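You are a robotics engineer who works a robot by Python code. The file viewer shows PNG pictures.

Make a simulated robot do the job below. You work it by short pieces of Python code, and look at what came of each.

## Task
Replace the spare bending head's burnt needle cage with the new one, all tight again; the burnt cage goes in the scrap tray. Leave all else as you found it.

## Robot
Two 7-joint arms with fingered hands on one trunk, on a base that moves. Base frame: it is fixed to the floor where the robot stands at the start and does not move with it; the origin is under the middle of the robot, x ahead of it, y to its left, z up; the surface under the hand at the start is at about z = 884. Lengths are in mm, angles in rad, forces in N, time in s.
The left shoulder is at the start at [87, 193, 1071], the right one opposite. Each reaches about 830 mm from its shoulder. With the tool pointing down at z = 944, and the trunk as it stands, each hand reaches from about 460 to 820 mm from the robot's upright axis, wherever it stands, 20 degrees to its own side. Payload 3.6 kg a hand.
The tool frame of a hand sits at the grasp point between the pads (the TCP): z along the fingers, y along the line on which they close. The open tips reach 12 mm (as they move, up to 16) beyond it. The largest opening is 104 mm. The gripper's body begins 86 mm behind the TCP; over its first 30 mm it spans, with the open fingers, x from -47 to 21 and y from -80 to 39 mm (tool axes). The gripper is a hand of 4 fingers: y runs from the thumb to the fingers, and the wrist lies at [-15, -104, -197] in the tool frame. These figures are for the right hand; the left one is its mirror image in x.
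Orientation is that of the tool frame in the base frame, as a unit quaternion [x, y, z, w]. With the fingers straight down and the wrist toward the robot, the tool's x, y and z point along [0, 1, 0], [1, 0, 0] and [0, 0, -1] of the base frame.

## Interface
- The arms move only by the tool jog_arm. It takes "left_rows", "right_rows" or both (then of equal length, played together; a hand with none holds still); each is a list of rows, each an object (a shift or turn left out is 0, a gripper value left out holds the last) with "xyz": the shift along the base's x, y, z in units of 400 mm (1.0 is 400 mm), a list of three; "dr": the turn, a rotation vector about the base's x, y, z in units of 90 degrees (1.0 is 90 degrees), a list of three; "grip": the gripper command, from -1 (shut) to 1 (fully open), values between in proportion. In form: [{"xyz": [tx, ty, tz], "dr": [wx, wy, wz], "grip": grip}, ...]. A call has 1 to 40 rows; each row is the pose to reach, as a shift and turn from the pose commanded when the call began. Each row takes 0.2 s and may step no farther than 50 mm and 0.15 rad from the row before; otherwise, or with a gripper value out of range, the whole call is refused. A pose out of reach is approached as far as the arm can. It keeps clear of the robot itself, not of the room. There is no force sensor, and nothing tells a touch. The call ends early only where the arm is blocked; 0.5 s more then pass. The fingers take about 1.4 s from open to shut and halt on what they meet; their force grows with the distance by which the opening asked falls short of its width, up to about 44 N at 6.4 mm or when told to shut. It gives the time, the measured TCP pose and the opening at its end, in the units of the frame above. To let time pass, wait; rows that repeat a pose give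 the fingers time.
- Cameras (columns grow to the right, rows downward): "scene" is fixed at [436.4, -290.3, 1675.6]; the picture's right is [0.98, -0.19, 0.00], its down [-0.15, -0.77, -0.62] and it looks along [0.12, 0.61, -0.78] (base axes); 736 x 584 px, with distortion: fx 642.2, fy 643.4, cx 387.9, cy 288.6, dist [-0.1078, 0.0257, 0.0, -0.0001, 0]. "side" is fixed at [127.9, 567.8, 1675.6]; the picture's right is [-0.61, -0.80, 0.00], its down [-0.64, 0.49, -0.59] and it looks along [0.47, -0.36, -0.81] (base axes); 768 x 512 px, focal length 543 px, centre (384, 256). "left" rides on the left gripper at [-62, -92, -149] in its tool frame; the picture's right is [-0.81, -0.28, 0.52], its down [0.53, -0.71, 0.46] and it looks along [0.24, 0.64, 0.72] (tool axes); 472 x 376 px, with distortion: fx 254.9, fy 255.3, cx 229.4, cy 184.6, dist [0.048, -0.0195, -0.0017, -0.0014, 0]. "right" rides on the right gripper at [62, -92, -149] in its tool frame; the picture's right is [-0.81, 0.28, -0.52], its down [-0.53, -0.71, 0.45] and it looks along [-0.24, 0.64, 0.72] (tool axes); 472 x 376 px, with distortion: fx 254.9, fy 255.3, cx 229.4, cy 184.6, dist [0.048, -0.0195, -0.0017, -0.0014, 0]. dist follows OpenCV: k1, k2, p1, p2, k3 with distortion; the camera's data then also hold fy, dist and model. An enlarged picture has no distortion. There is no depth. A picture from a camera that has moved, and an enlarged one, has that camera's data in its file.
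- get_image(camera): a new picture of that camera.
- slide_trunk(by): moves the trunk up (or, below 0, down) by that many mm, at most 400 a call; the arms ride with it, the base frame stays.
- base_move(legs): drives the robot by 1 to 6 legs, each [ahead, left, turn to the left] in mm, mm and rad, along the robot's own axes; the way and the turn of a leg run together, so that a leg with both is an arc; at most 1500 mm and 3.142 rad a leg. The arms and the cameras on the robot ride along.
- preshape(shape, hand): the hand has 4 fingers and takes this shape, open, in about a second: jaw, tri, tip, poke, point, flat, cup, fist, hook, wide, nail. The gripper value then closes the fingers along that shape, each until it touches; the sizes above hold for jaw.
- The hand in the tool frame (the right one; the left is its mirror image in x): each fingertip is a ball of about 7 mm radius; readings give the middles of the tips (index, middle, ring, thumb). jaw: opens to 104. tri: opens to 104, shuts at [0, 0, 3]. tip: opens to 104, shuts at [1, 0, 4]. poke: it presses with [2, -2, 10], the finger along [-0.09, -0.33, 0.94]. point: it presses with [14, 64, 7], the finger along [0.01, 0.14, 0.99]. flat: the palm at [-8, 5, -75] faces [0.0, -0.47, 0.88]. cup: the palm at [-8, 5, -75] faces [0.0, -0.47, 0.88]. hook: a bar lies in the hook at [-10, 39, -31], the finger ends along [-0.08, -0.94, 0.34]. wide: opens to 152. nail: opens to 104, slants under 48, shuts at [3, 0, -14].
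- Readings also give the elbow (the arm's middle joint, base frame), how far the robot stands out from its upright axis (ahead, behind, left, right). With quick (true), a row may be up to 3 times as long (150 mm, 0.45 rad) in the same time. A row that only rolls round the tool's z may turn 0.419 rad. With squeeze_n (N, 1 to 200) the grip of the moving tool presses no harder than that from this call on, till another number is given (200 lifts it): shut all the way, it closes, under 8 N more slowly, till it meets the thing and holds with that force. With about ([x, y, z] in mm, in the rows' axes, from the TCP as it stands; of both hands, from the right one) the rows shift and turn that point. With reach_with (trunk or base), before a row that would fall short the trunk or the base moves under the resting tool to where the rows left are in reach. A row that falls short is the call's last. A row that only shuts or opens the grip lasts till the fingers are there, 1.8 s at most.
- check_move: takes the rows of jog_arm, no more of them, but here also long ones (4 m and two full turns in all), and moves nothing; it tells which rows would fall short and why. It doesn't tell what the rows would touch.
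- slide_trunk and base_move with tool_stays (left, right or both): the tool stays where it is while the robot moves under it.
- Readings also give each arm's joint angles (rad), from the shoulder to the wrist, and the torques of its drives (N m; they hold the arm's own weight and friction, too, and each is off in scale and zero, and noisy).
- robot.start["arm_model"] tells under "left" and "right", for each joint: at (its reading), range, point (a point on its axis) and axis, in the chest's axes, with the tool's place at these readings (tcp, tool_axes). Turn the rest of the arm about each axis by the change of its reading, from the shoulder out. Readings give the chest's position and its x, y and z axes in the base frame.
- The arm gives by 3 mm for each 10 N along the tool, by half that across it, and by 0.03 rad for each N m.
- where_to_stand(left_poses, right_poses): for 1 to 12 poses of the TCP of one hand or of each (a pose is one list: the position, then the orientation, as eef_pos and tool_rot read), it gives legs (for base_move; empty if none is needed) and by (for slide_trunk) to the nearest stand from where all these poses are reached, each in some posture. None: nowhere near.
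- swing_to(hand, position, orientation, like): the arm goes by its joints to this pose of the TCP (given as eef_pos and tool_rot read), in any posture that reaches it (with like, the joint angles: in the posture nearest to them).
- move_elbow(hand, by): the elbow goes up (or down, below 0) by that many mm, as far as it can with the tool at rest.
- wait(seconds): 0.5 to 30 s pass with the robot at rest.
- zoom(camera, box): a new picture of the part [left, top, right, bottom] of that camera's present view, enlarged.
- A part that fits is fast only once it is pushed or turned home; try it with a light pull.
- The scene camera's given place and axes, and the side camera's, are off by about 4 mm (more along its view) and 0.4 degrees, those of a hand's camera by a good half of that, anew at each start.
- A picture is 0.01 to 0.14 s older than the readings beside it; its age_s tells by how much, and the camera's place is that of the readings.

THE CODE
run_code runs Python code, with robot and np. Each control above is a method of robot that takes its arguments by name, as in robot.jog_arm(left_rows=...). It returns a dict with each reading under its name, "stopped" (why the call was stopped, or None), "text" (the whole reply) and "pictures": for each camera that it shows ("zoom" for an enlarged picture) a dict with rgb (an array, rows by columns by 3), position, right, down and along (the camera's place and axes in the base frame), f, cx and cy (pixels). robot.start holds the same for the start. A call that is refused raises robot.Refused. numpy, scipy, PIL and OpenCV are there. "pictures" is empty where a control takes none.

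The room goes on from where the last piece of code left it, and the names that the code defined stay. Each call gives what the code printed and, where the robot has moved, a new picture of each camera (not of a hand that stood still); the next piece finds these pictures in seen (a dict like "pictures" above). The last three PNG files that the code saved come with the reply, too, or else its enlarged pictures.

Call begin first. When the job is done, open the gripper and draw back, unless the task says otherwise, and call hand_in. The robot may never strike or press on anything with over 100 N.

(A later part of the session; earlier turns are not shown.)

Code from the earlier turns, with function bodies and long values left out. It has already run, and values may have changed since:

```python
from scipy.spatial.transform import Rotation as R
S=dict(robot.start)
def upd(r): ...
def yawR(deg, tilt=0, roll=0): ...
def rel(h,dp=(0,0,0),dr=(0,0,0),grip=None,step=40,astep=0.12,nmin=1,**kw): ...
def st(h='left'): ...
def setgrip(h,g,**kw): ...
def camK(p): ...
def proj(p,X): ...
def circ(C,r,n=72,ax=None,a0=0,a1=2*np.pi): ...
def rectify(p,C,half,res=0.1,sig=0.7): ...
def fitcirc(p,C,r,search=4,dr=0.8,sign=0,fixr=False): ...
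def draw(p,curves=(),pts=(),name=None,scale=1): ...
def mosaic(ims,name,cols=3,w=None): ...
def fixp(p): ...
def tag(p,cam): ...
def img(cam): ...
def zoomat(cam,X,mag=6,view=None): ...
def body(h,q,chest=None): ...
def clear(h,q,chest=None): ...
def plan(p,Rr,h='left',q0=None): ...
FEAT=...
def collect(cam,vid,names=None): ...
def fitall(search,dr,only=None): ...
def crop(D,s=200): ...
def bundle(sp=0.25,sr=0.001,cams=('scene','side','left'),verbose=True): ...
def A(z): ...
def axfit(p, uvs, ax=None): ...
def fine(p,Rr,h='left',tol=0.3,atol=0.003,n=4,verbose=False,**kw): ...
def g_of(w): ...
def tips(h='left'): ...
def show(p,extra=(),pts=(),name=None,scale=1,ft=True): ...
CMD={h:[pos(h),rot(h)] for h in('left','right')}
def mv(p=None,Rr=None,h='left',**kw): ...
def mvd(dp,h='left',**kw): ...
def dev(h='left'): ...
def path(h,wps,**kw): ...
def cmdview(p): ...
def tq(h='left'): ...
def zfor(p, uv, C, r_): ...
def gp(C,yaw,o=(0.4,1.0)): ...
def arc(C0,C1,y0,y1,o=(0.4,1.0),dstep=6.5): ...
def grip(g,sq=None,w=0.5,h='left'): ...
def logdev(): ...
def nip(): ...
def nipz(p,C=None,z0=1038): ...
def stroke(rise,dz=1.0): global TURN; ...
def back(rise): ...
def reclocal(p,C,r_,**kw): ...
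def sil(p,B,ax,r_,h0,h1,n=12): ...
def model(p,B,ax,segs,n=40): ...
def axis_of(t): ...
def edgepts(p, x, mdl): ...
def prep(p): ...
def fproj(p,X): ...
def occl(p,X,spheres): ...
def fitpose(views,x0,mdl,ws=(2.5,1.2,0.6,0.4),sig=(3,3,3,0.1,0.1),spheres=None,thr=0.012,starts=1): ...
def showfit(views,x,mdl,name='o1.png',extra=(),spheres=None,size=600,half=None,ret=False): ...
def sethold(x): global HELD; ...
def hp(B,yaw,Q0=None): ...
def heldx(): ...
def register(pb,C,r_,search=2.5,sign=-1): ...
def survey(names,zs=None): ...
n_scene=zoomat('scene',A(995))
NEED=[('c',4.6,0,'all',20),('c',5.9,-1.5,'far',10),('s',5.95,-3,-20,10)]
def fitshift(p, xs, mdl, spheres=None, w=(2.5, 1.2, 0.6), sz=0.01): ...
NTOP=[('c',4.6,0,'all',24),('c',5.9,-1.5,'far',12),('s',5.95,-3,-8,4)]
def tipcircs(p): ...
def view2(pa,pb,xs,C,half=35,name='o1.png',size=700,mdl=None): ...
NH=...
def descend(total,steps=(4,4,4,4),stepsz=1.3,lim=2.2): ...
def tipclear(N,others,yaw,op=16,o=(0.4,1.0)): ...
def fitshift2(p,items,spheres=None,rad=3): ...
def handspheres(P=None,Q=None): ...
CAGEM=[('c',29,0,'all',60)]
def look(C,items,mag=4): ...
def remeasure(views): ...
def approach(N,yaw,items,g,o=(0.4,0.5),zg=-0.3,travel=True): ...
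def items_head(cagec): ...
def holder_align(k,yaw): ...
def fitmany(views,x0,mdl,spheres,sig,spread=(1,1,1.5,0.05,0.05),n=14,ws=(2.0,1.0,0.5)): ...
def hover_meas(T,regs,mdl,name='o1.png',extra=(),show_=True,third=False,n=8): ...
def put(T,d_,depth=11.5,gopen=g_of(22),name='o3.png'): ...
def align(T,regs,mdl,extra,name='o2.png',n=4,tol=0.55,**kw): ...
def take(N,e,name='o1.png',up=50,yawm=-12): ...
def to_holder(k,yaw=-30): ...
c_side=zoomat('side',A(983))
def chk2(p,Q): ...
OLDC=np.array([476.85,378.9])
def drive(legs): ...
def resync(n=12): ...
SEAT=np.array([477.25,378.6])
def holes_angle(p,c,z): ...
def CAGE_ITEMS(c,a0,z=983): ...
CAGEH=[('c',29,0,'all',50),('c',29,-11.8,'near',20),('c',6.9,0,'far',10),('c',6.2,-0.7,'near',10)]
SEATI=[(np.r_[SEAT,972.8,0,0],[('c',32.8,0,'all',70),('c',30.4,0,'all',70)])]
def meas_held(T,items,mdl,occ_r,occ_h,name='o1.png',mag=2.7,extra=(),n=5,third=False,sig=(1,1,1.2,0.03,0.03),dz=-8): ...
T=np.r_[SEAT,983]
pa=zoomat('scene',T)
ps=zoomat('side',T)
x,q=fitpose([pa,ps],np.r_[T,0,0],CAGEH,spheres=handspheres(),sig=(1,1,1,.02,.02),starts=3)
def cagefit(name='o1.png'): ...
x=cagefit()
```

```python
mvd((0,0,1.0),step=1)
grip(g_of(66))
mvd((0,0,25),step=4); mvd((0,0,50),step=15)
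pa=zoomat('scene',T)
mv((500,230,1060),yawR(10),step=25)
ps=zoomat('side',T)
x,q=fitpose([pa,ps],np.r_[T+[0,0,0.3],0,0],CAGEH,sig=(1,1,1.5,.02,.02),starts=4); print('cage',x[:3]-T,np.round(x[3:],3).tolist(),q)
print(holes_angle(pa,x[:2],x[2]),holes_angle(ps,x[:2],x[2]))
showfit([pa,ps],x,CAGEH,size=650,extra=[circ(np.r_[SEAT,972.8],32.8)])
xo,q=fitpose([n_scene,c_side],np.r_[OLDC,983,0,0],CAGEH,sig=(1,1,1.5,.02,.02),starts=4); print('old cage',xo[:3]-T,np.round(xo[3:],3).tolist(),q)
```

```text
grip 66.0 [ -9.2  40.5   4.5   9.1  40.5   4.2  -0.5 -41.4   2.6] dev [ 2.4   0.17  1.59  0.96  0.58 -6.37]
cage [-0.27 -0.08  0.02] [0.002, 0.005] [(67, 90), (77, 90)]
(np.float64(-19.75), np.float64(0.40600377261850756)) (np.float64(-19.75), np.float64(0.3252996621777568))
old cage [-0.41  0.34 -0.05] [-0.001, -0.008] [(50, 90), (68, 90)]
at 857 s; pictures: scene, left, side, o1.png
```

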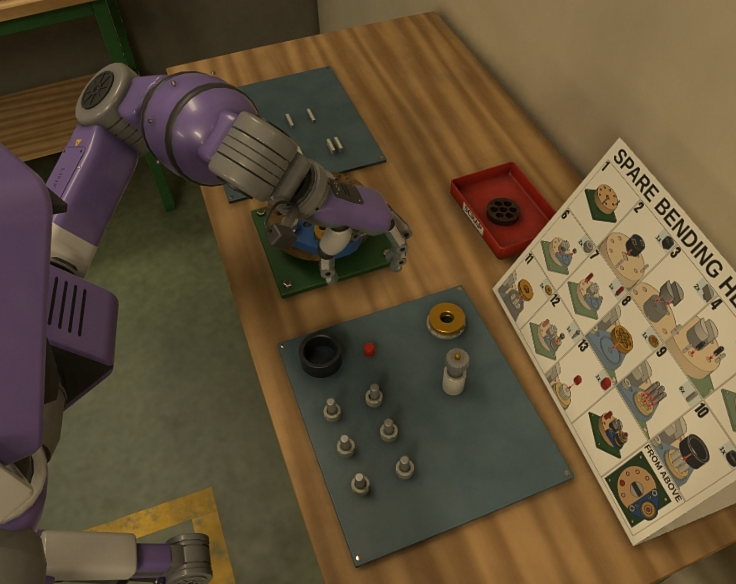

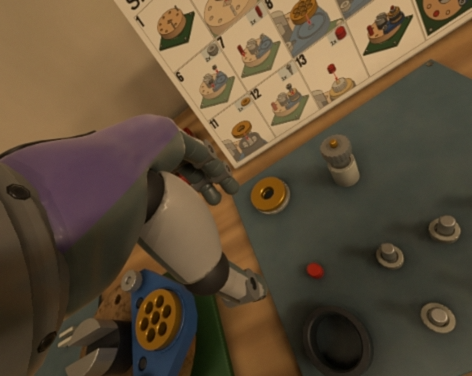

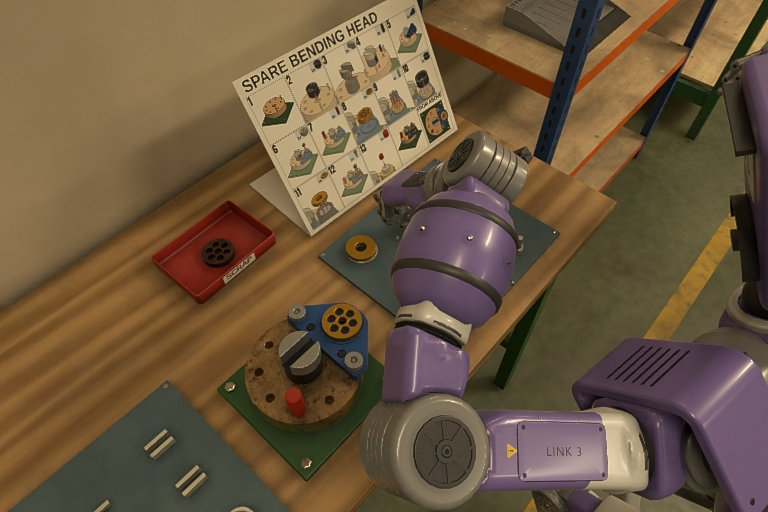

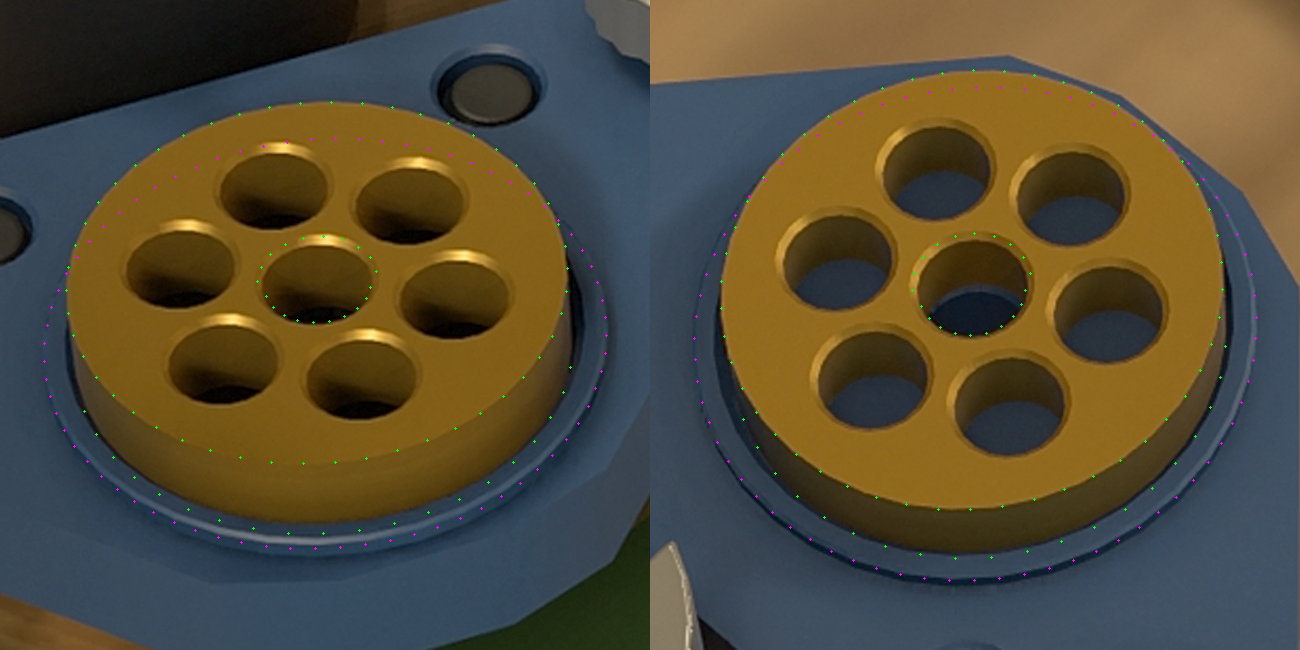

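```python
NCC=x[:2].copy(); A0=-19.75
HOLE={k:np.r_[NCC+16*np.array([np.cos(np.radians(a)),np.sin(np.radians(a))]),983] for k,a in dict(N0=A0,N1=A0+60,N3=A0+120,N5=A0+180,N4=A0+240,N2=A0+300).items()}
mv((440,430,1100),yawR(0),step=25)
HN={}
def meas_holders(ks):
    ims=[]
    for k in ks:
        C=FEAT[k][0].copy(); C[2]=924; vs=[zoomat('scene',C),zoomat('side',C)]
        _,x,q=fitmany(vs,np.r_[C,0,0],NEED,None,(1.5,1.5,0.4,0.05,0.05),spread=(1,1,.1,.03,.03),n=6)[0]; HN[k]=x; print(k,x[:3]-C,np.round(x[3:],3).tolist(),q)
        ims+=showfit(vs,x,NEED,size=230,ret=True)
    mosaic(ims,'o3.png',6)
meas_holders(['h1','h2','h3','h4','h5','h6'])
HY={'h1':-10,'h2':-28,'h3':-15,'h4':-25,'h5':-25,'h6':-30}
def fetch_approach(k):
    N=HN[k][:3].copy(); items=[(HN[k],NTOP+[('s',5.95,-8,-20,6)]),(np.r_[FEAT[k][0],0,0],[('c',11.55,0,'all',48)])]
    pa,pb,e=approach(N,HY[k],items,-0.66,o=(0.4,0.5)); print(e)
    view2(pa,pb,[HN[k]],N,size=450,name='o1.png'); return N,e
N,e=fetch_approach('h1')
```

```text
h1 [ 1.14 -0.71 -0.23] [0.014, -0.031] [(40, 50), (47, 50)]
h2 [ 0.07  0.12 -0.31] [0.009, -0.038] [(39, 50), (44, 50)]
h3 [-0.3  -0.67 -0.15] [0.011, -0.027] [(41, 50), (46, 50)]
h4 [-0.19 -1.09  0.08] [0.012, -0.036] [(37, 50), (44, 50)]
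h5 [-0.71 -0.48 -0.18] [0.008, -0.029] [(39, 50), (45, 50)]
h6 [-0.59 -0.9   0.08] [-0.002, -0.024] [(38, 50), (43, 50)]
grip 17.4 [ -8.9  13.2   4.7   9.5  15.1   3.5   0.3 -15.5   1.8] dev [-0.2  -1.1  -0.2  -1.41 -1.41 -2.83]
hand off its command by [-0.85  0.05] 0.299 69 dev [-0.57  0.37  0.73]
hand off its command by [-0.4   0.05] 0.29 71 dev [ 0.08 -0.48  0.53]
tips [ -8.6  16.2   3.8   8.9  15.6   2.9  -0.4 -17.2   3. ]
hand off its command by [-0.75  0.3 ] 0.273 77 dev [-0.57 -0.08 -0.37]
[-0.35  0.25  0.  ]
at 872 s; pictures: scene, left, side, o3.png, o1.png
```

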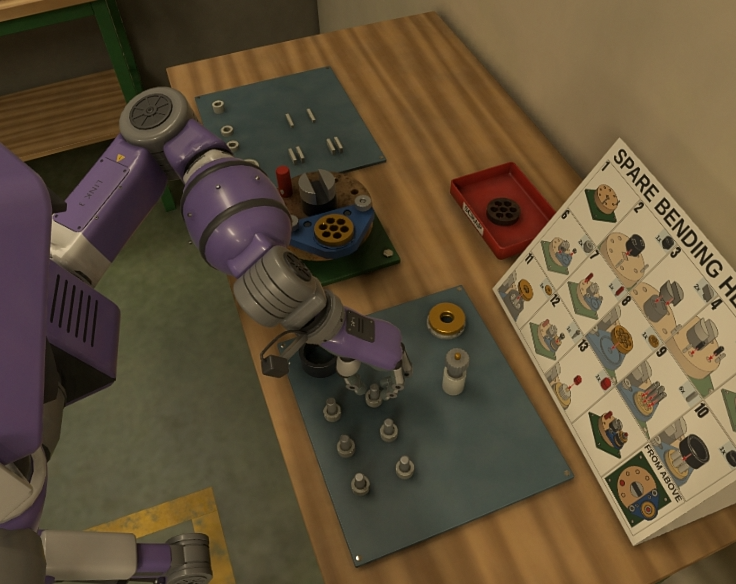

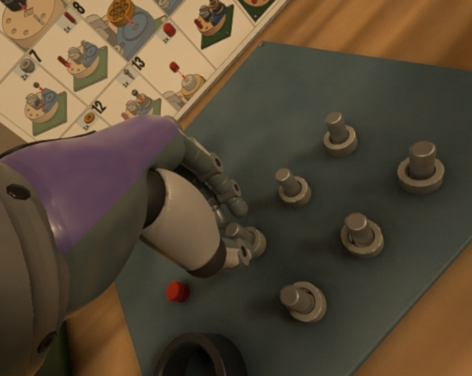

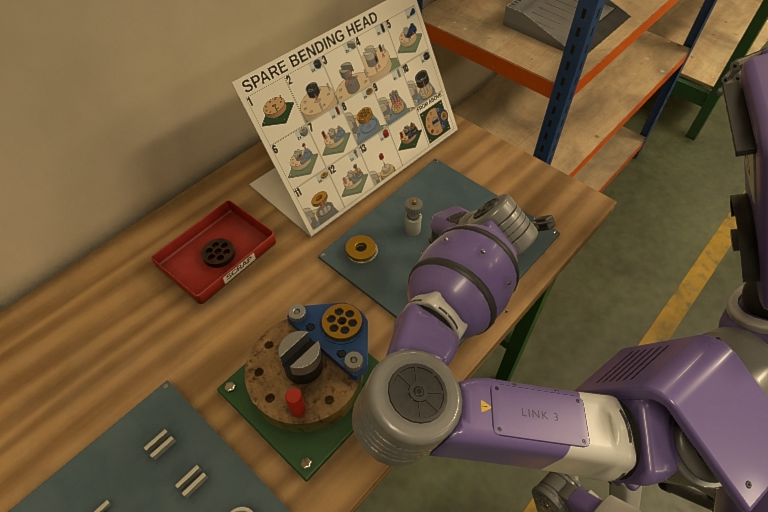

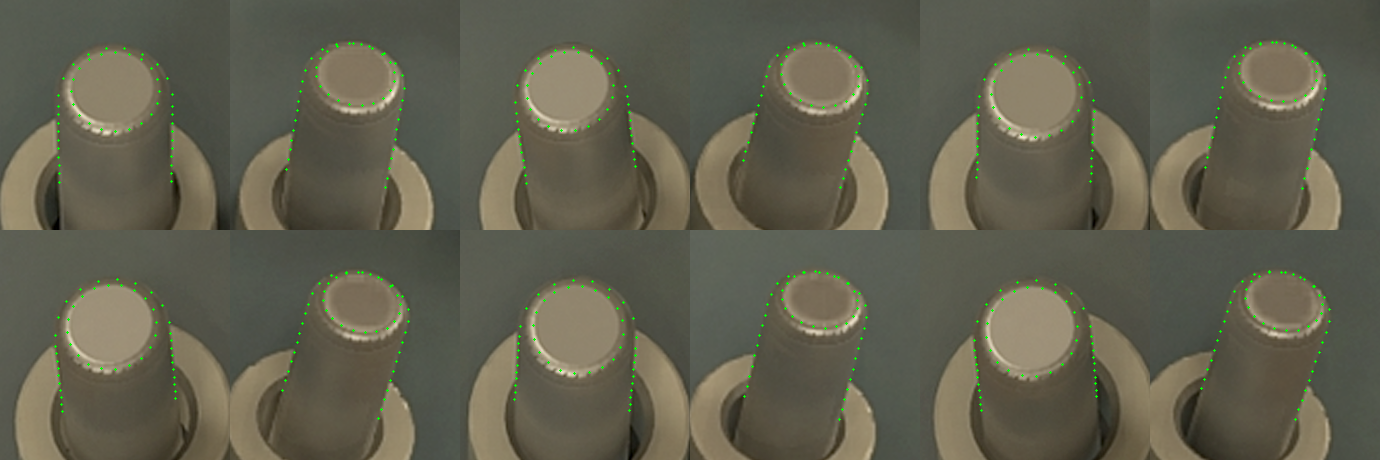

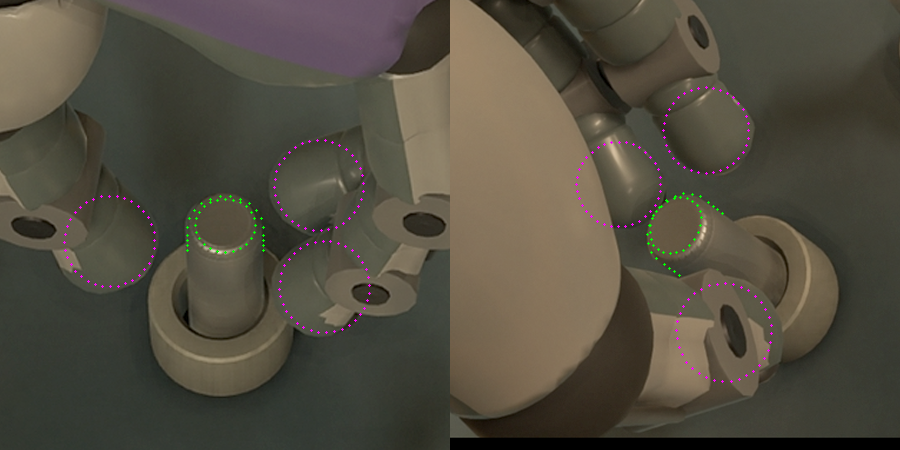

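```python
def take2(e,name='o1.png'):
    if np.hypot(*e[:2])>0.3: mvd((-e[0]*0.7,-e[1]*0.7,0))
    grip(-1,6,w=1.0)
    mvd((0,0,14),step=2); print(dev()[:3],tips()[[0,1,3]].ravel())
    mvd((0,0,30),step=6)
    P=CMD['left'][0]
    path('left',[(np.r_[P[:2],1030],None,20),(np.array([480,330,1060.]),yawR(-10),22)]); mvd((0,0,-3),step=1.5); upd(robot.wait(seconds=0.5))
    P,Q=CMD['left']; x0=np.r_[P+Q.apply([0,0.3,-0.2]),0,0]
    pa=zoomat('scene',x0[:3]-[0,0,18]); pb=cmdview(zoomat('left',x0[:3]-[0,0,18],5)); hs=handspheres()
    _,x,q=fitmany([pa,pb],x0,NH,hs,(1,1,1,0.05,0.05),spread=(.7,.7,1,.03,.03),n=10)[0]; print('in hand',q,x-x0,np.round(x[3:],3).tolist(),'w',S['left_width'])
    showfit([pa,pb],x,NH,spheres=hs,size=450,half=30,name=name)
    x[2]=np.clip(x[2],x0[2]-1.5,x0[2]+1.5); sethold(x)
    assert np.linalg.norm((x-x0)[:3])<3.5 and S['left_width']>1
    return x,q
NT={}
HOLEM=[('c',7.0,0,'far',10),('c',6.3,-0.7,'near',10)]
def head_items():
    it=[(np.r_[NCC,983,0,0],CAGEM),(np.r_[NCC,983,0,0],HOLEM)]
    it+=[(np.r_[HOLE[k],0,0],HOLEM) for k in HOLE if k not in NT]+[(x,NTOP) for x in NT.values()]
    return it
def hole_align(k,yaw,third=False,n=4):
    T=HOLE[k].copy()
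    path('left',[hp(T+[0,0,78],yaw)+(15,)]); mv(*hp(T+[0,0,58],yaw),step=6); mv(*hp(T+[0,0,47],yaw),step=3); mv(*hp(T+[0,0,42],yaw),step=2); st(); print(dev())
    x,d_=align(T,head_items(),None,[circ(np.r_[NCC,983],29),circ(T,7)],tol=0.45,third=third,n=n)
    return T,x,d_
x,q=take2(e)
k='N5'; T,x,d_=hole_align(k,-12)
```

```text
grip 4.8 [-8.3  7.2  3.7  8.7 10.7  4.7 -0.6 -9.9  2.9] dev [-0.92 -0.21 -1.37 -4.1   1.78 -3.97]
[ 0.38  0.69 -0.87] [-9.   6.7  4.2  8.1 11.3  4.4 -0.6 -9.9  2.9]
in hand [(36, 50), (38, 47)] [-0.13  0.4   2.49  0.04 -0.02] [0.041, -0.022] w 4.8
held at [ 0.38  0.1  -1.7 ] axis [-0.014, 0.044, -0.999]
left t 886.1 pos [ 461.4  383.9 1024.1] yaw -12.3 zax [0.039, -0.023, -0.999] w 2.5 q [-0.24  1.57  1.33  1.96  1.64 -1.35  0.2 ]
[-0.41  0.36  0.8   0.66  1.19 -5.94]
hand off [-0.2  0.8] 0.41 fit [(42, 50), (40, 44)] bottom-target [1.75 0.33 5.75] tilt [-0.02, 0.028] vs held [ 1.22  0.53 -0.27]
hand off [-0.1  0.2] 0.4 fit [(47, 50), (34, 43)] bottom-target [ 0.67 -0.47  2.59] tilt [-0.022, 0.029] vs held [ 1.2   0.62 -0.38]
hand off [ 0.4 -0.1] 0.41 fit [(44, 49), (37, 43)] bottom-target [ 0.74 -0.43  2.57] tilt [-0.026, 0.027] vs held [ 1.08  0.54 -0.41]
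hand off [0.1 0.8] 0.41 fit [(43, 50), (36, 43)] bottom-target [-0.11  0.7   2.53] tilt [-0.018, 0.039] vs held [ 1.35  0.9  -0.45]
at 890 s; pictures: scene, left, side, o1.png, o2.png
```

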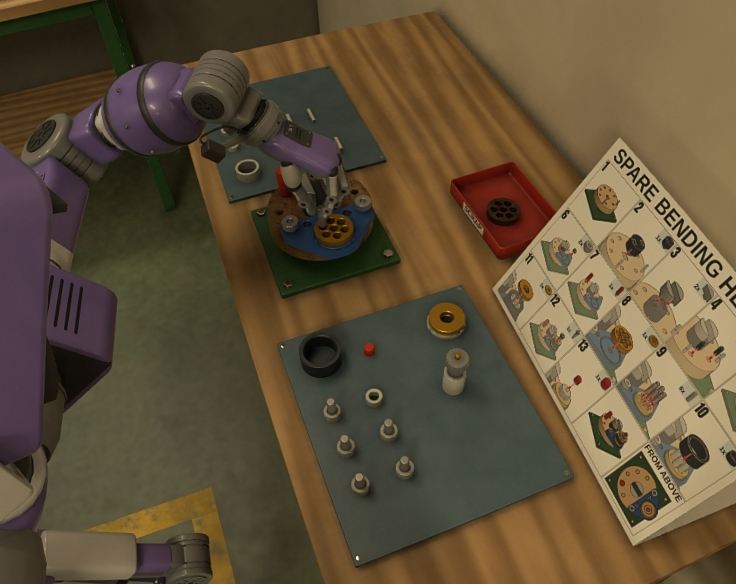

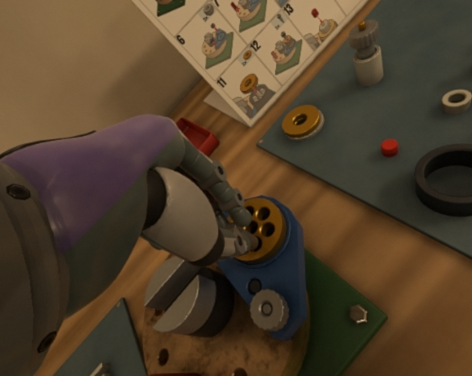

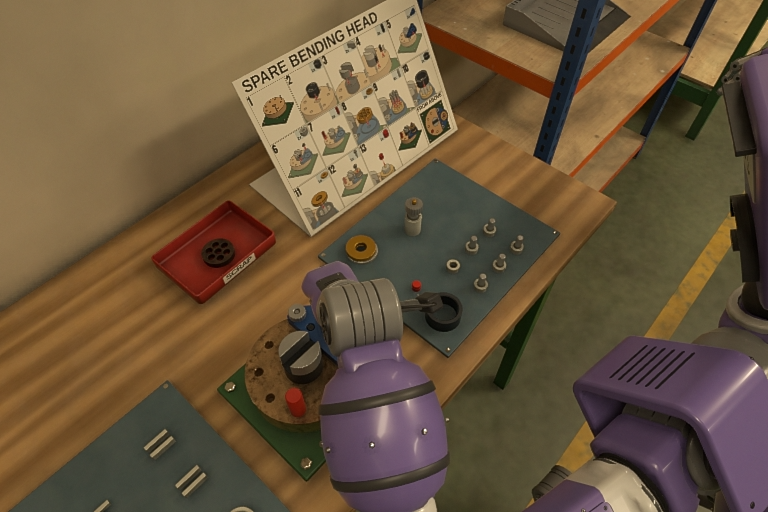

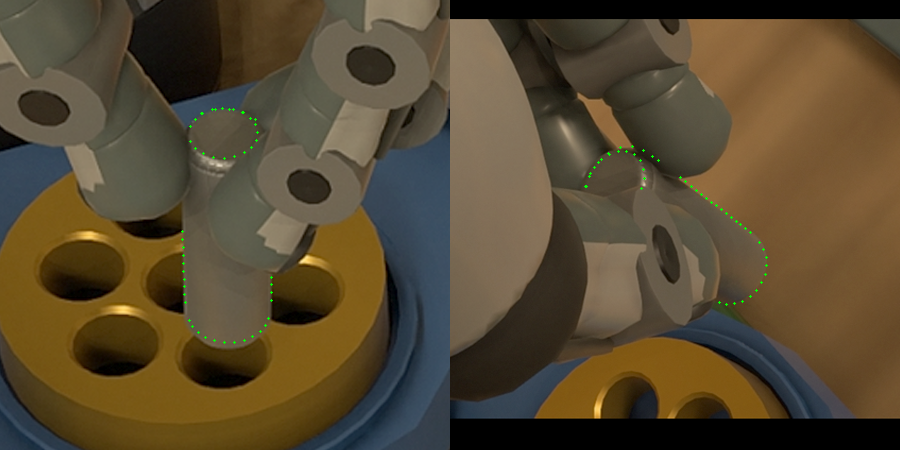

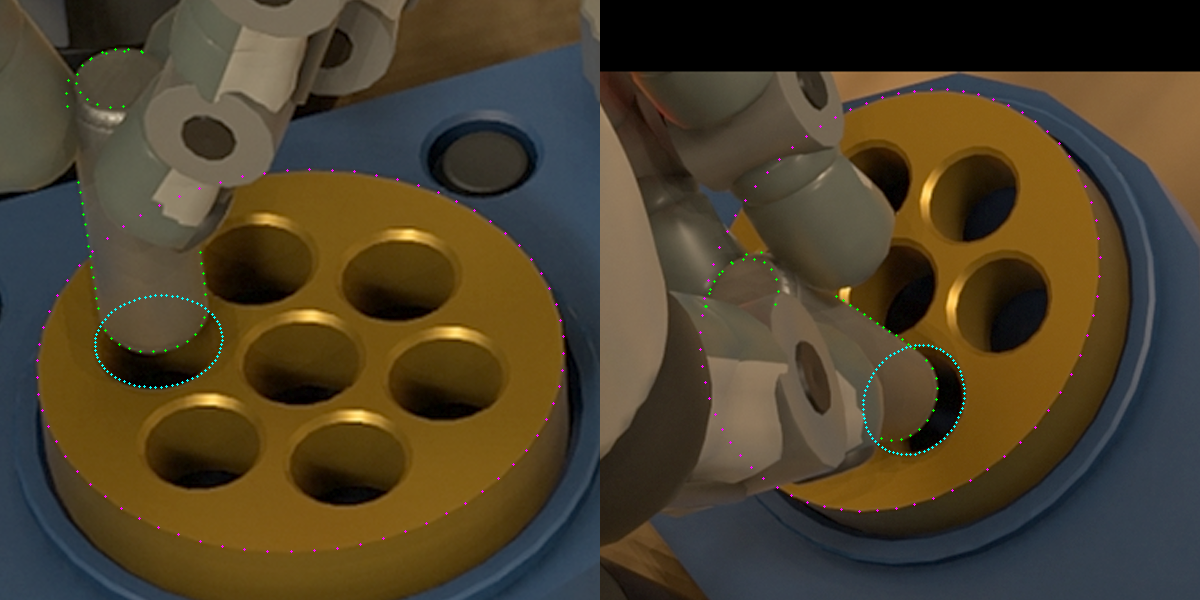

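```python
def relevel(x,T,h_=39.5):
    # turn the hand about the needle's lower end till the needle is upright
    a=axis_of(x[3:5]); v=np.cross(a,[0,0,1.]); Rr=R.from_rotvec(v); P,Q=CMD['left']; xh=heldx(); bot=xh[:3]-36*axis_of(xh[3:])
    global HELD
    botl=Q.inv().apply(bot-P); al=Q.inv().apply(a); HELD=(botl+36*al,al)
    mv(bot+Rr.apply(P-bot),Rr*Q,step=1,astep=0.015)
relevel(x,T)
x,d_=align(T,head_items(),None,[circ(np.r_[NCC,983],29),circ(T,7)],tol=0.6,n=3)
def put_head(k,T,d_,gopen=-0.72,name='o3.png',depth=11.3):
    ok=descend(d_[2]+depth,lim=2.0)
    if not ok: return False
    x,d2=hover_meas(T,head_items(),None,extra=[circ(np.r_[NCC,983],29),circ(T,7)],name=name,n=4)
    if d2[2]>-9: print('not deep enough'); return False
    grip(gopen,w=0.8)
    mvd((0,0,14),step=2); mvd((0,0,40),step=10)
    NT[k]=np.r_[T[:2],1007.3,0,0]
    return True
assert np.hypot(*d_[:2])<0.9
print(put_head(k,T,d_))
```

```text
hand off [-0.15 -0.  ] 0.4 fit [(35, 42), (35, 39)] bottom-target [-0.56 -0.36  2.56] tilt [0.007, -0.004] vs held [ 2.06 -0.89 -0.39]
hand off [-0.55 -0.15] 0.41 fit [(34, 42), (36, 39)] bottom-target [-0.51 -0.15  2.53] tilt [0.011, -0.009] vs held [ 2.25 -0.97 -0.42]
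  down 4 [ 0.78 -0.66 -0.2 ] [-9.8  6.4  3.8  9.3  9.8  3.4 -0.4 -8.3  3.1]
  down 8 [ 0.68 -1.06  0.8 ] [-9.8  6.4  3.8  8.4 11.5  4.   1.8 -9.7  2.7]
  down 12 [-0.92 -0.86  0.6 ] [ -9.8   6.4   3.8   8.4  11.5   4.    1.1 -10.3   2.7]
  down 13.8 [-0.22 -0.36  1.12] [-9.8  6.4  3.8  8.4 11.5  4.   0.6 -9.   3.2]
hand off [-0.35  0.05] 0.38 fit [(27, 43), (29, 43)] bottom-target [ -0.62   0.56 -10.31] tilt [0.013, -0.027] vs held [ 2.02 -1.12  0.56]
grip 13.7 [ -9.6  14.1   3.3   9.6  14.    4.1   0.7 -15.5   3.5] dev [ 0.48  0.54  0.52 -3.97 -1.79 -1.06]
True
at 902 s; pictures: scene, left, side, o2.png, o3.png
```

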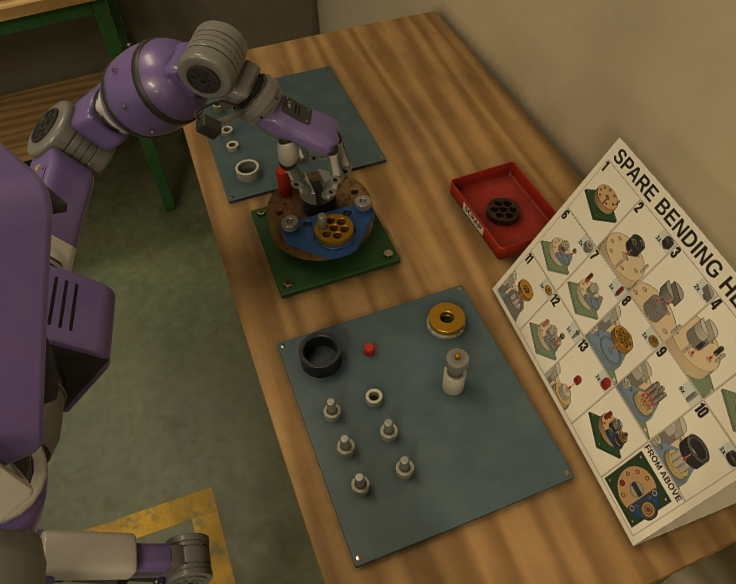

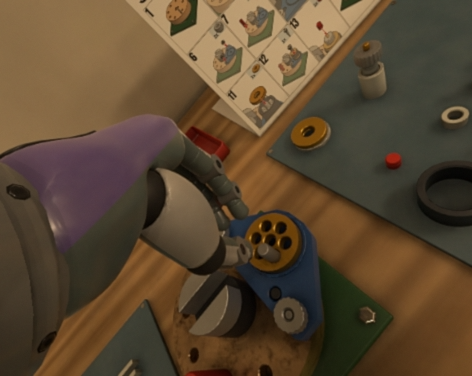

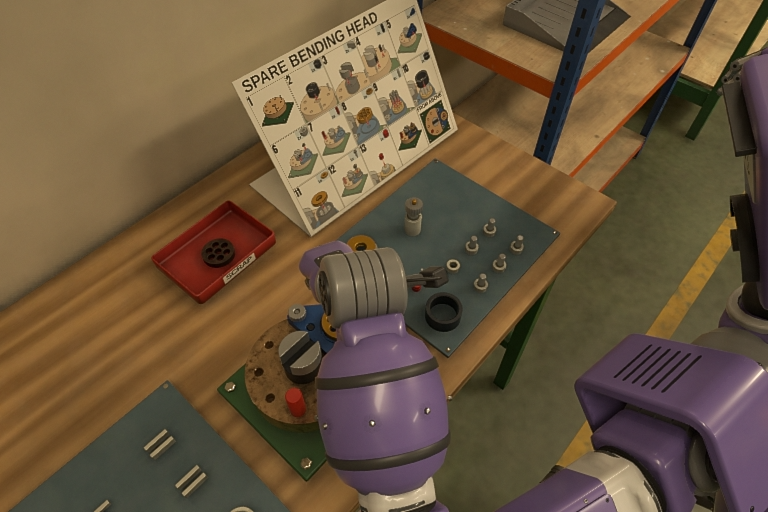

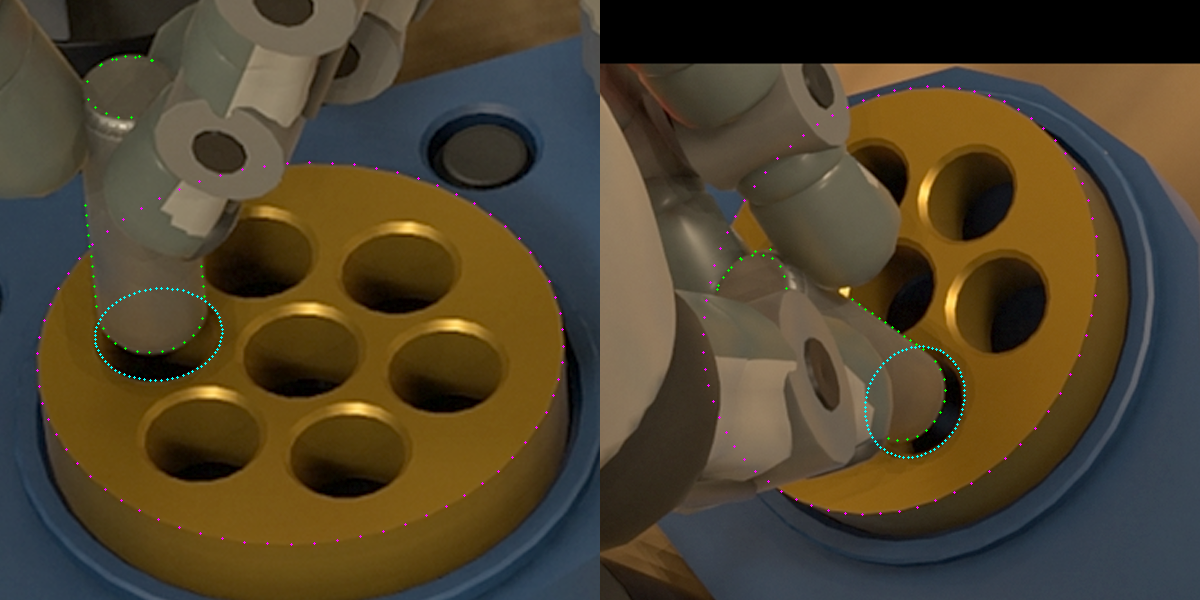

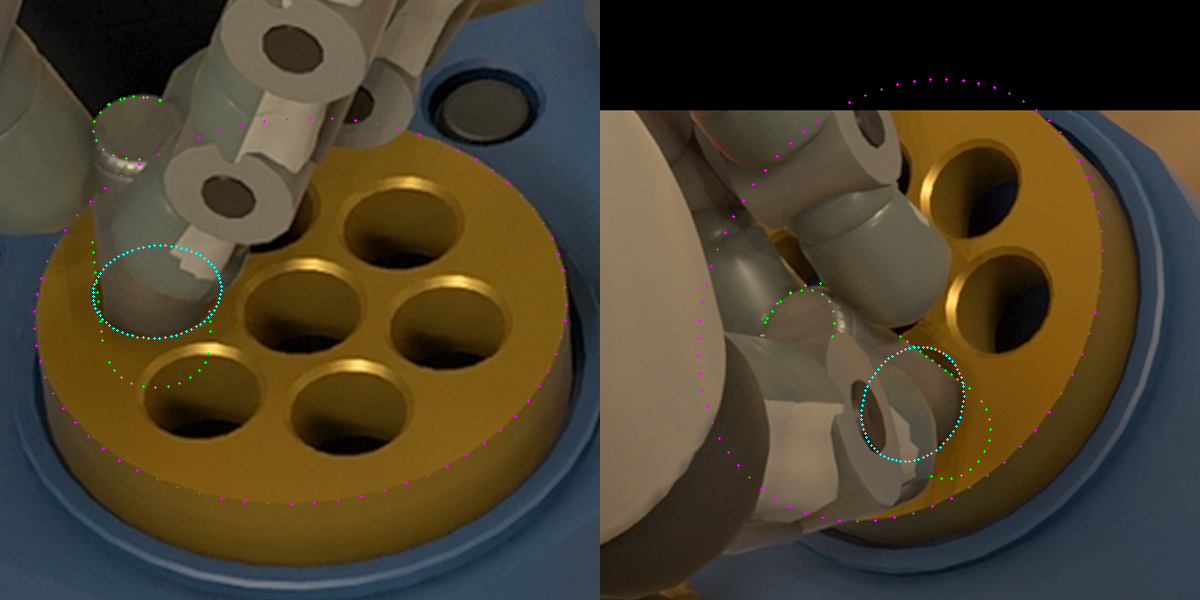

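```python
_fs2=fitshift2
def fitshift2(p,items,spheres=None,rad=3):
    global LASTSH
    r=_fs2(p,items,spheres,rad); LASTSH=r[0]; return r
def relevel(x):
    sethold(np.r_[x[:3]+LASTSH,x[3:]])
    a=axis_of(x[3:5]); Rr=R.from_rotvec(np.cross(a,[0,0,1.])); P,Q=CMD['left']; bot=x[:3]+LASTSH-36*a
    mv(bot+Rr.apply(P-bot),Rr*Q,step=1,astep=0.015)
def check_head():
    global NCC,HOLE
    ps_=None
    pa=zoomat('scene',A(995))
    mv((490,215,1065),yawR(0),step=25); ps=zoomat('side',A(995))
    x,q=fitpose([pa,ps],np.r_[NCC,983,0,0],[('c',29,0,'all',60),('c',29,-9,'near',10)][:1],sig=(1,1,0.2,.002,.002),ws=(1.5,0.8,0.4)); 
    free=[k for k in HOLE if k not in NT]
    sh=x[:2]-NCC; NCC=x[:2].copy()
    a0=holes_angle(ps,NCC,983)[0]; print('cage',NCC-SEAT,'moved',sh,q,'angle',a0)
    if abs(a0-A0)>3: a0=A0
    HOLE={k:np.r_[NCC+16*np.array([np.cos(np.radians(a)),np.sin(np.radians(a))]),983] for k,a in dict(N0=a0,N1=a0+60,N3=a0+120,N5=a0+180,N4=a0+240,N2=a0+300).items()}
    for k in NT:
        NT[k],q=fitpose([pa,ps],np.r_[HOLE[k][:2],1007.3,0,0],NEED,ws=(1.5,0.8,0.4),sig=(1,1,1,0.03,0.03),starts=3); print(k,NT[k][:3]-HOLE[k],q)
    return pa,ps
def hole_align(k,yaw,third=False,n=4,rl=True):
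    T=HOLE[k].copy(); ex=[circ(np.r_[NCC,983],29),circ(T,7)]
    path('left',[hp(T+[0,0,78],yaw)+(15,)]); mv(*hp(T+[0,0,58],yaw),step=6); mv(*hp(T+[0,0,47],yaw),step=3); mv(*hp(T+[0,0,43],yaw),step=2); st(); print(dev())
    if rl:
        x,d_=hover_meas(T,head_items(),None,extra=ex,name='o2.png',third=third)
        if np.hypot(*x[3:])>0.012 and np.hypot(*x[3:])<0.08: relevel(x)
    x,d_=align(T,head_items(),None,ex,tol=0.6,third=third,n=n)
    return T,x,d_
check_head()
N,e=fetch_approach('h2'); assert np.linalg.norm(e)<1.3
x,q=take2(e)
k='N4'; T,x,d_=hole_align(k,-12)
```

```text
cage [-0.01  0.07] moved [0.26 0.15] [(54, 60), (60, 60)] angle -19.75
N5 [-0.47  0.45 24.44] [(43, 50), (35, 50)]
grip 16.7 [ -9.1  16.2   3.9   8.3  16.    4.4   0.  -16.4   2.3] dev [ 1.    0.5   0.6  -2.83  0.   -5.66]
hand off its command by [-0.3  -0.45] 0.333 68 dev [-0.09 -1.61  0.01]
hand off its command by [-0.65 -1.  ] 0.309 73 dev [ 0.71 -0.36 -0.89]
tips [ -9.1  16.2   3.9   8.3  16.    4.4   0.  -16.4   2.3]
hand off its command by [-0.4 -0.6] 0.289 79 dev [-0.04  0.49  1.51]
[0.25 0.4  0.  ]
grip 5.9 [ -8.6   8.4   3.8   9.    8.6   4.2   0.3 -10.    2.5] dev [-1.17  0.37  0.31 -0.35  4.46 -2.64]
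[-0.27  0.27  1.11] [-8.8  9.3  3.5  9.   8.6  4.2 -0.3 -9.9  2.2]
in hand [(49, 57), (28, 49)] [-0.38 -1.5   0.36  0.02  0.01] [0.022, 0.013] w 4.4
held at [-1.54  0.19 -0.56] axis [0.016, 0.019, -1.0]
left t 928.6 pos [ 465.1  370.4 1025.5] yaw -12.2 zax [0.021, 0.006, -1.0] w 3.8 q [-0.3   1.61  1.39  1.97  1.62 -1.37  0.25]
[-0.07  0.51  0.04 -5.66  1.59 -3.18]
hand off [-0.45  0.5 ] 0.38 fit [(52, 56), (36, 46)] bottom-target [0.49 2.   7.04] tilt [-0.011, -0.034] vs held [0.55 0.25 0.02]
held at [-1.18  0.67 -0.57] axis [-0.02, 0.016, -1.0]
hand off [-0.2  -0.05] 0.39 fit [(52, 56), (39, 46)] bottom-target [0.64 1.48 7.09] tilt [-0.0, -0.002] vs held [-0.11 -0.03  0.04]
hand off [-0.    0.75] 0.39 fit [(56, 59), (39, 48)] bottom-target [0.1  1.25 4.05] tilt [0.002, -0.006] vs held [-0.32 -0.16  0.5 ]
hand off [-0.25  0.6 ] 0.37 fit [(57, 63), (43, 50)] bottom-target [0.6  0.18 2.22] tilt [-0.018, 0.002] vs held [-0.23  0.05  0.01]
hand off [0.3  0.75] 0.38 fit [(54, 59), (44, 49)] bottom-target [ 0.72 -0.62  2.5 ] tilt [-0.017, 0.023] vs held [-0.17 -0.    0.29]
at 934 s; pictures: scene, left, side, o1.png, o2.png
```

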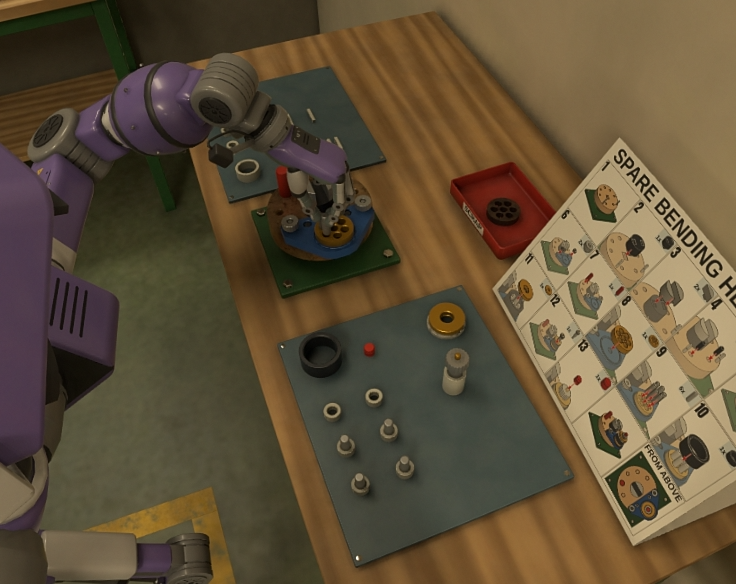

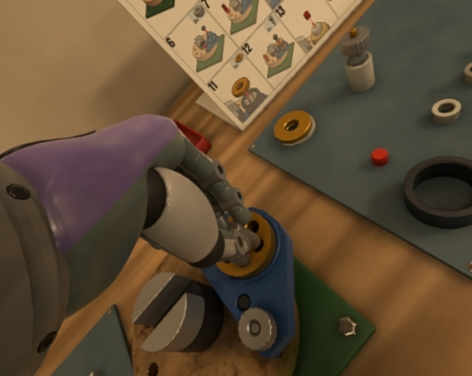

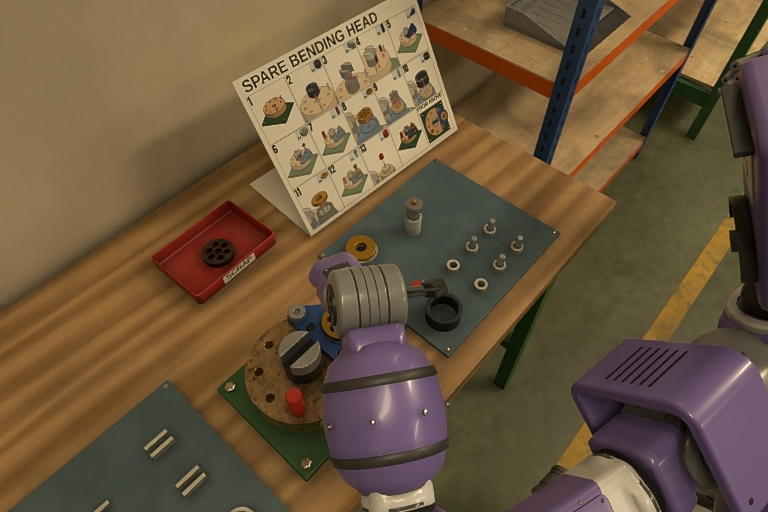

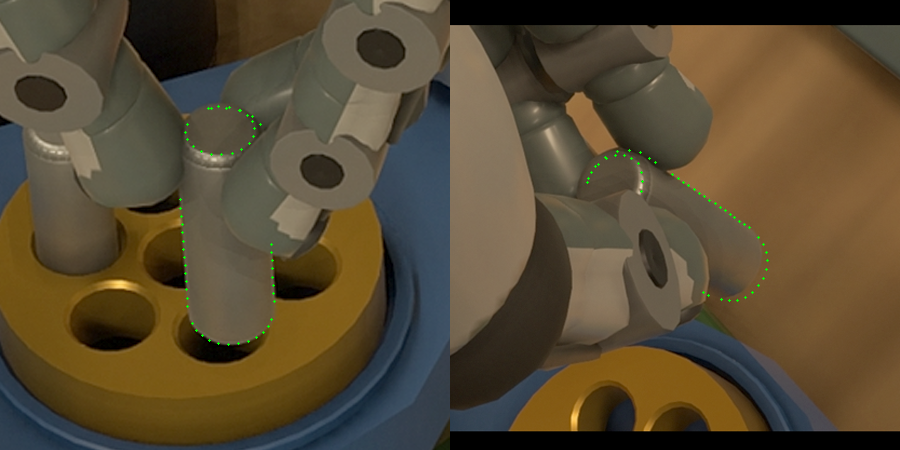

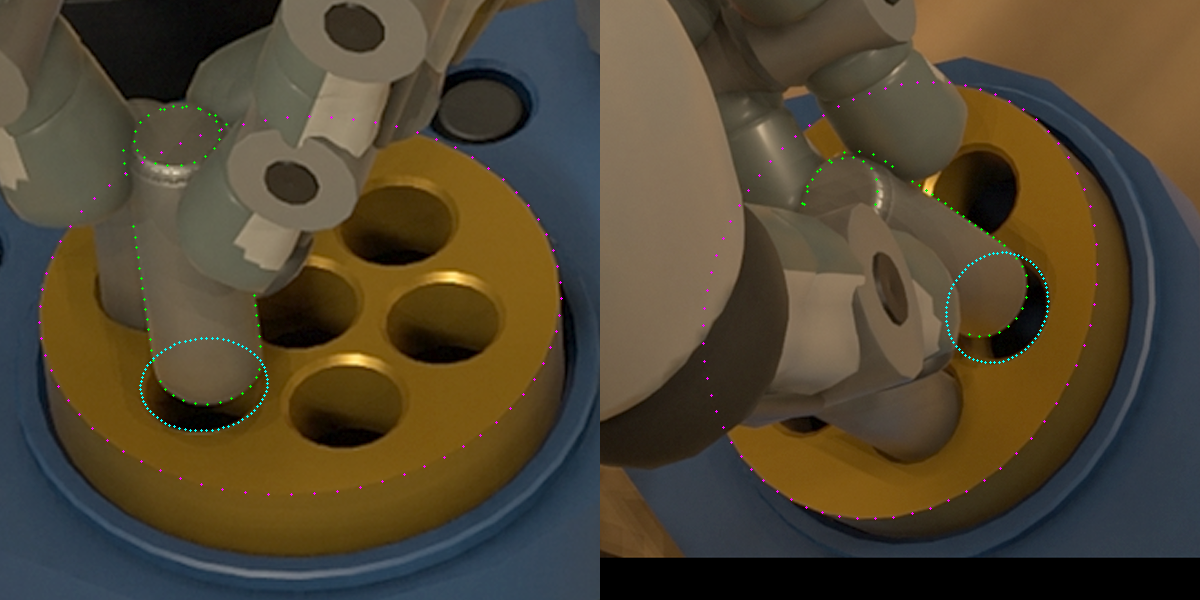

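```python
mvd((-0.45,0.3,0))
ok=put_head(k,T,d_); print(ok)
if ok: check_head()
```

```text
down 4 [ 0.23 -1.07  0.01] [ -8.8   9.3   3.5   8.8   7.7   4.    0.1 -10.1   2.8]
  down 8 [-0.37 -0.17  0.51] [ -8.8   9.3   3.5   8.8   7.7   4.    0.1 -10.1   2.8]
  down 12 [0.13 0.13 0.21] [ -8.8   9.3   3.5   8.8   7.7   4.    0.1 -10.1   2.8]
  down 13.8 [ 0.93 -0.47  0.5 ] [ -8.8   9.3   3.5   8.8   7.7   4.    0.1 -10.1   2.8]
hand off [-0.05  0.25] 0.3 fit [(46, 58), (37, 50)] bottom-target [ -0.15  -0.03 -11.13] tilt [-0.003, -0.012] vs held [ 0.25 -0.48  0.47]
grip 13.5 [ -9.2  14.1   3.8   9.2  15.4   4.3  -0.7 -15.8   2.9] dev [ 0.93 -0.47  0.6   2.82  0.48 -4.69]
True
cage [0.01 0.08] moved [0.02 0.01] [(55, 60), (60, 60)] angle -19.75
N5 [-0.51  0.44 24.47] [(40, 50), (36, 50)]
N4 [-0.3  -0.53 24.36] [(44, 50), (40, 50)]
at 946 s; pictures: scene, left, side, o3.png
```

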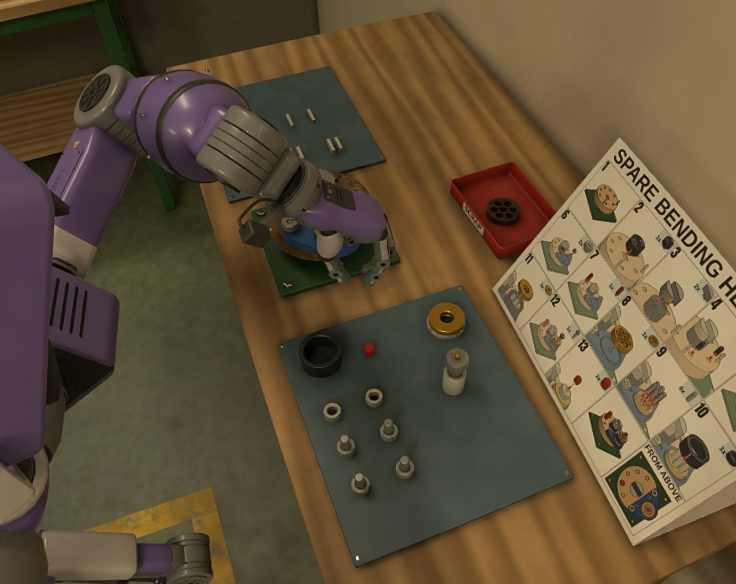

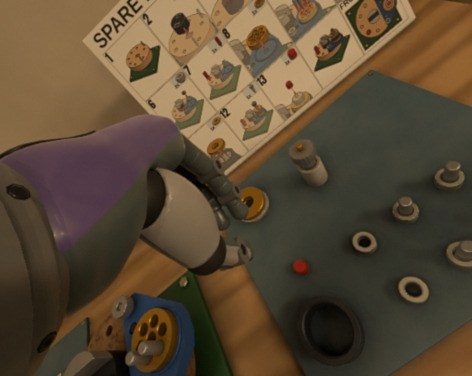

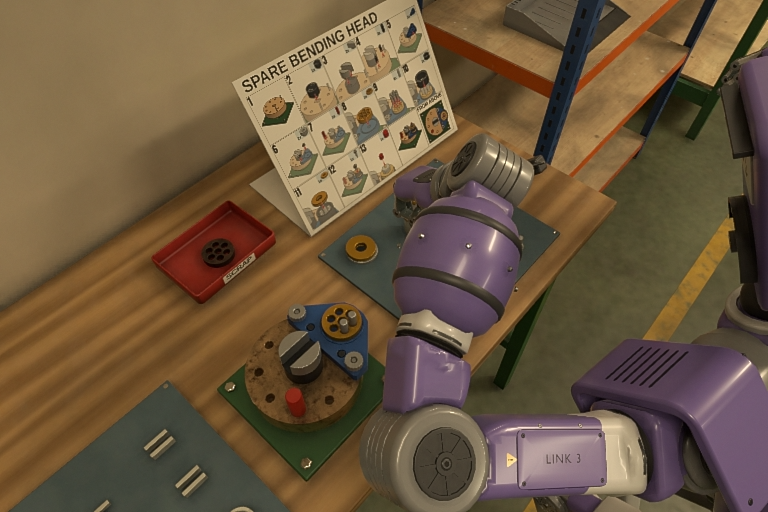

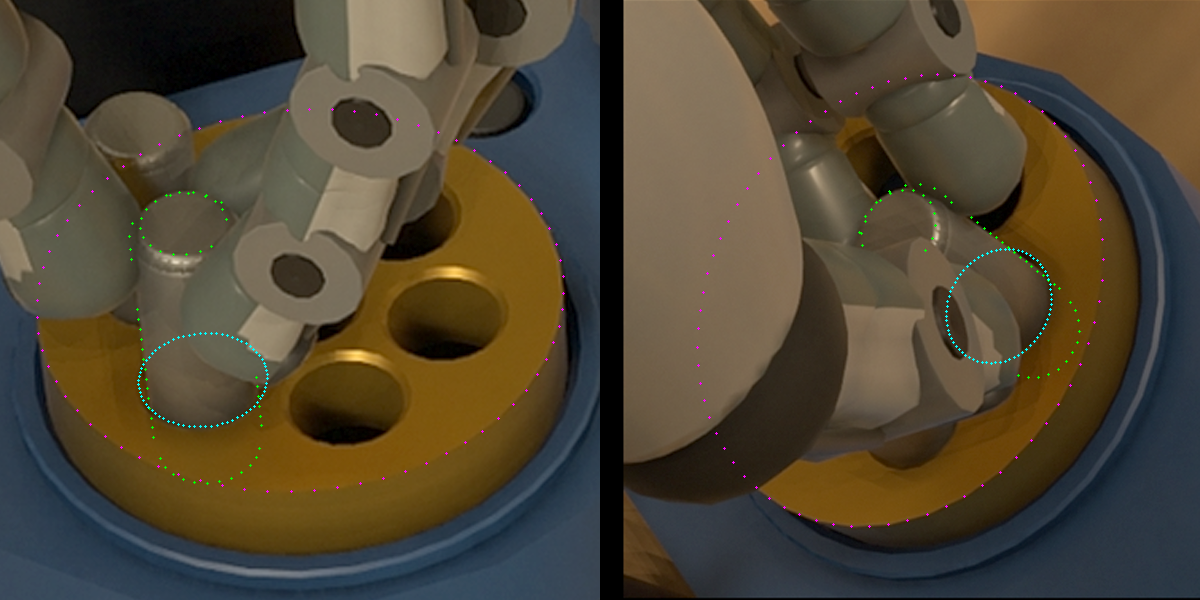

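```python
N,e=fetch_approach('h3'); assert np.linalg.norm(e)<1.3
x,q=take2(e)
k='N2'; T=HOLE[k].copy(); yaw=48; ex=[circ(np.r_[NCC,983],29),circ(T,7)]
path('left',[hp(T+[0,0,78],yaw)+(15,)]); mv(*hp(T+[0,0,58],yaw),step=6); mv(*hp(T+[0,0,47],yaw),step=3); mv(*hp(T+[0,0,43],yaw),step=2); st(); print(dev())
x,d_=hover_meas(T,head_items(),None,extra=ex,name='o2.png',third=True)
```

```text
grip 15.5 [ -9.5  16.2   4.6   8.4  15.9   3.6  -0.7 -15.8   2.9] dev [-0.9  -1.3   1.2  -4.24 -1.41 -2.83]
hand off its command by [0.25 0.05] 0.296 68 dev [ 0.54 -0.89  0.45]
hand off its command by [0.6 0.2] 0.276 72 dev [ 1.09 -0.34  2.15]
tips [ -9.5  16.2   4.6   8.4  15.9   3.6   0.4 -16.    2.9]
hand off its command by [ 0.35 -0.5 ] 0.286 76 dev [ 0.44 -1.09  1.25]
[-0.25 -0.7   0.  ]
grip 0.9 [-8.8  8.6  3.5  8.6  9.1  4.6 -1.4 -8.8  3.9] dev [ 0.06 -0.68  0.35  1.96  4.02  0.81]
[-0.84  0.32  0.65] [ -8.8   8.6   3.5   8.6   9.1   4.6  -1.2 -10.2   3.6]
in hand [(29, 51), (39, 44)] [ 0.77 -0.34  0.73  0.02  0.01] [0.018, 0.012] w 0.3
held at [-0.2   1.12 -0.93] axis [0.015, 0.016, -1.0]
Traceback (most recent call last):
  File "code97", line 3, in <module>
    x,q=take2(e)
        ~~~~~^^^
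  File "code93", line 14, in take2
    assert np.linalg.norm((x-x0)[:3])<3.5 and S['left_width']>1
           ^^^^^^^^^^^^^^^^^^^^^^^^^^^^^^^^^^^^^^^^^^^^^^^^^^^^
AssertionError
at 968 s; pictures: scene, left, side, o1.png
```

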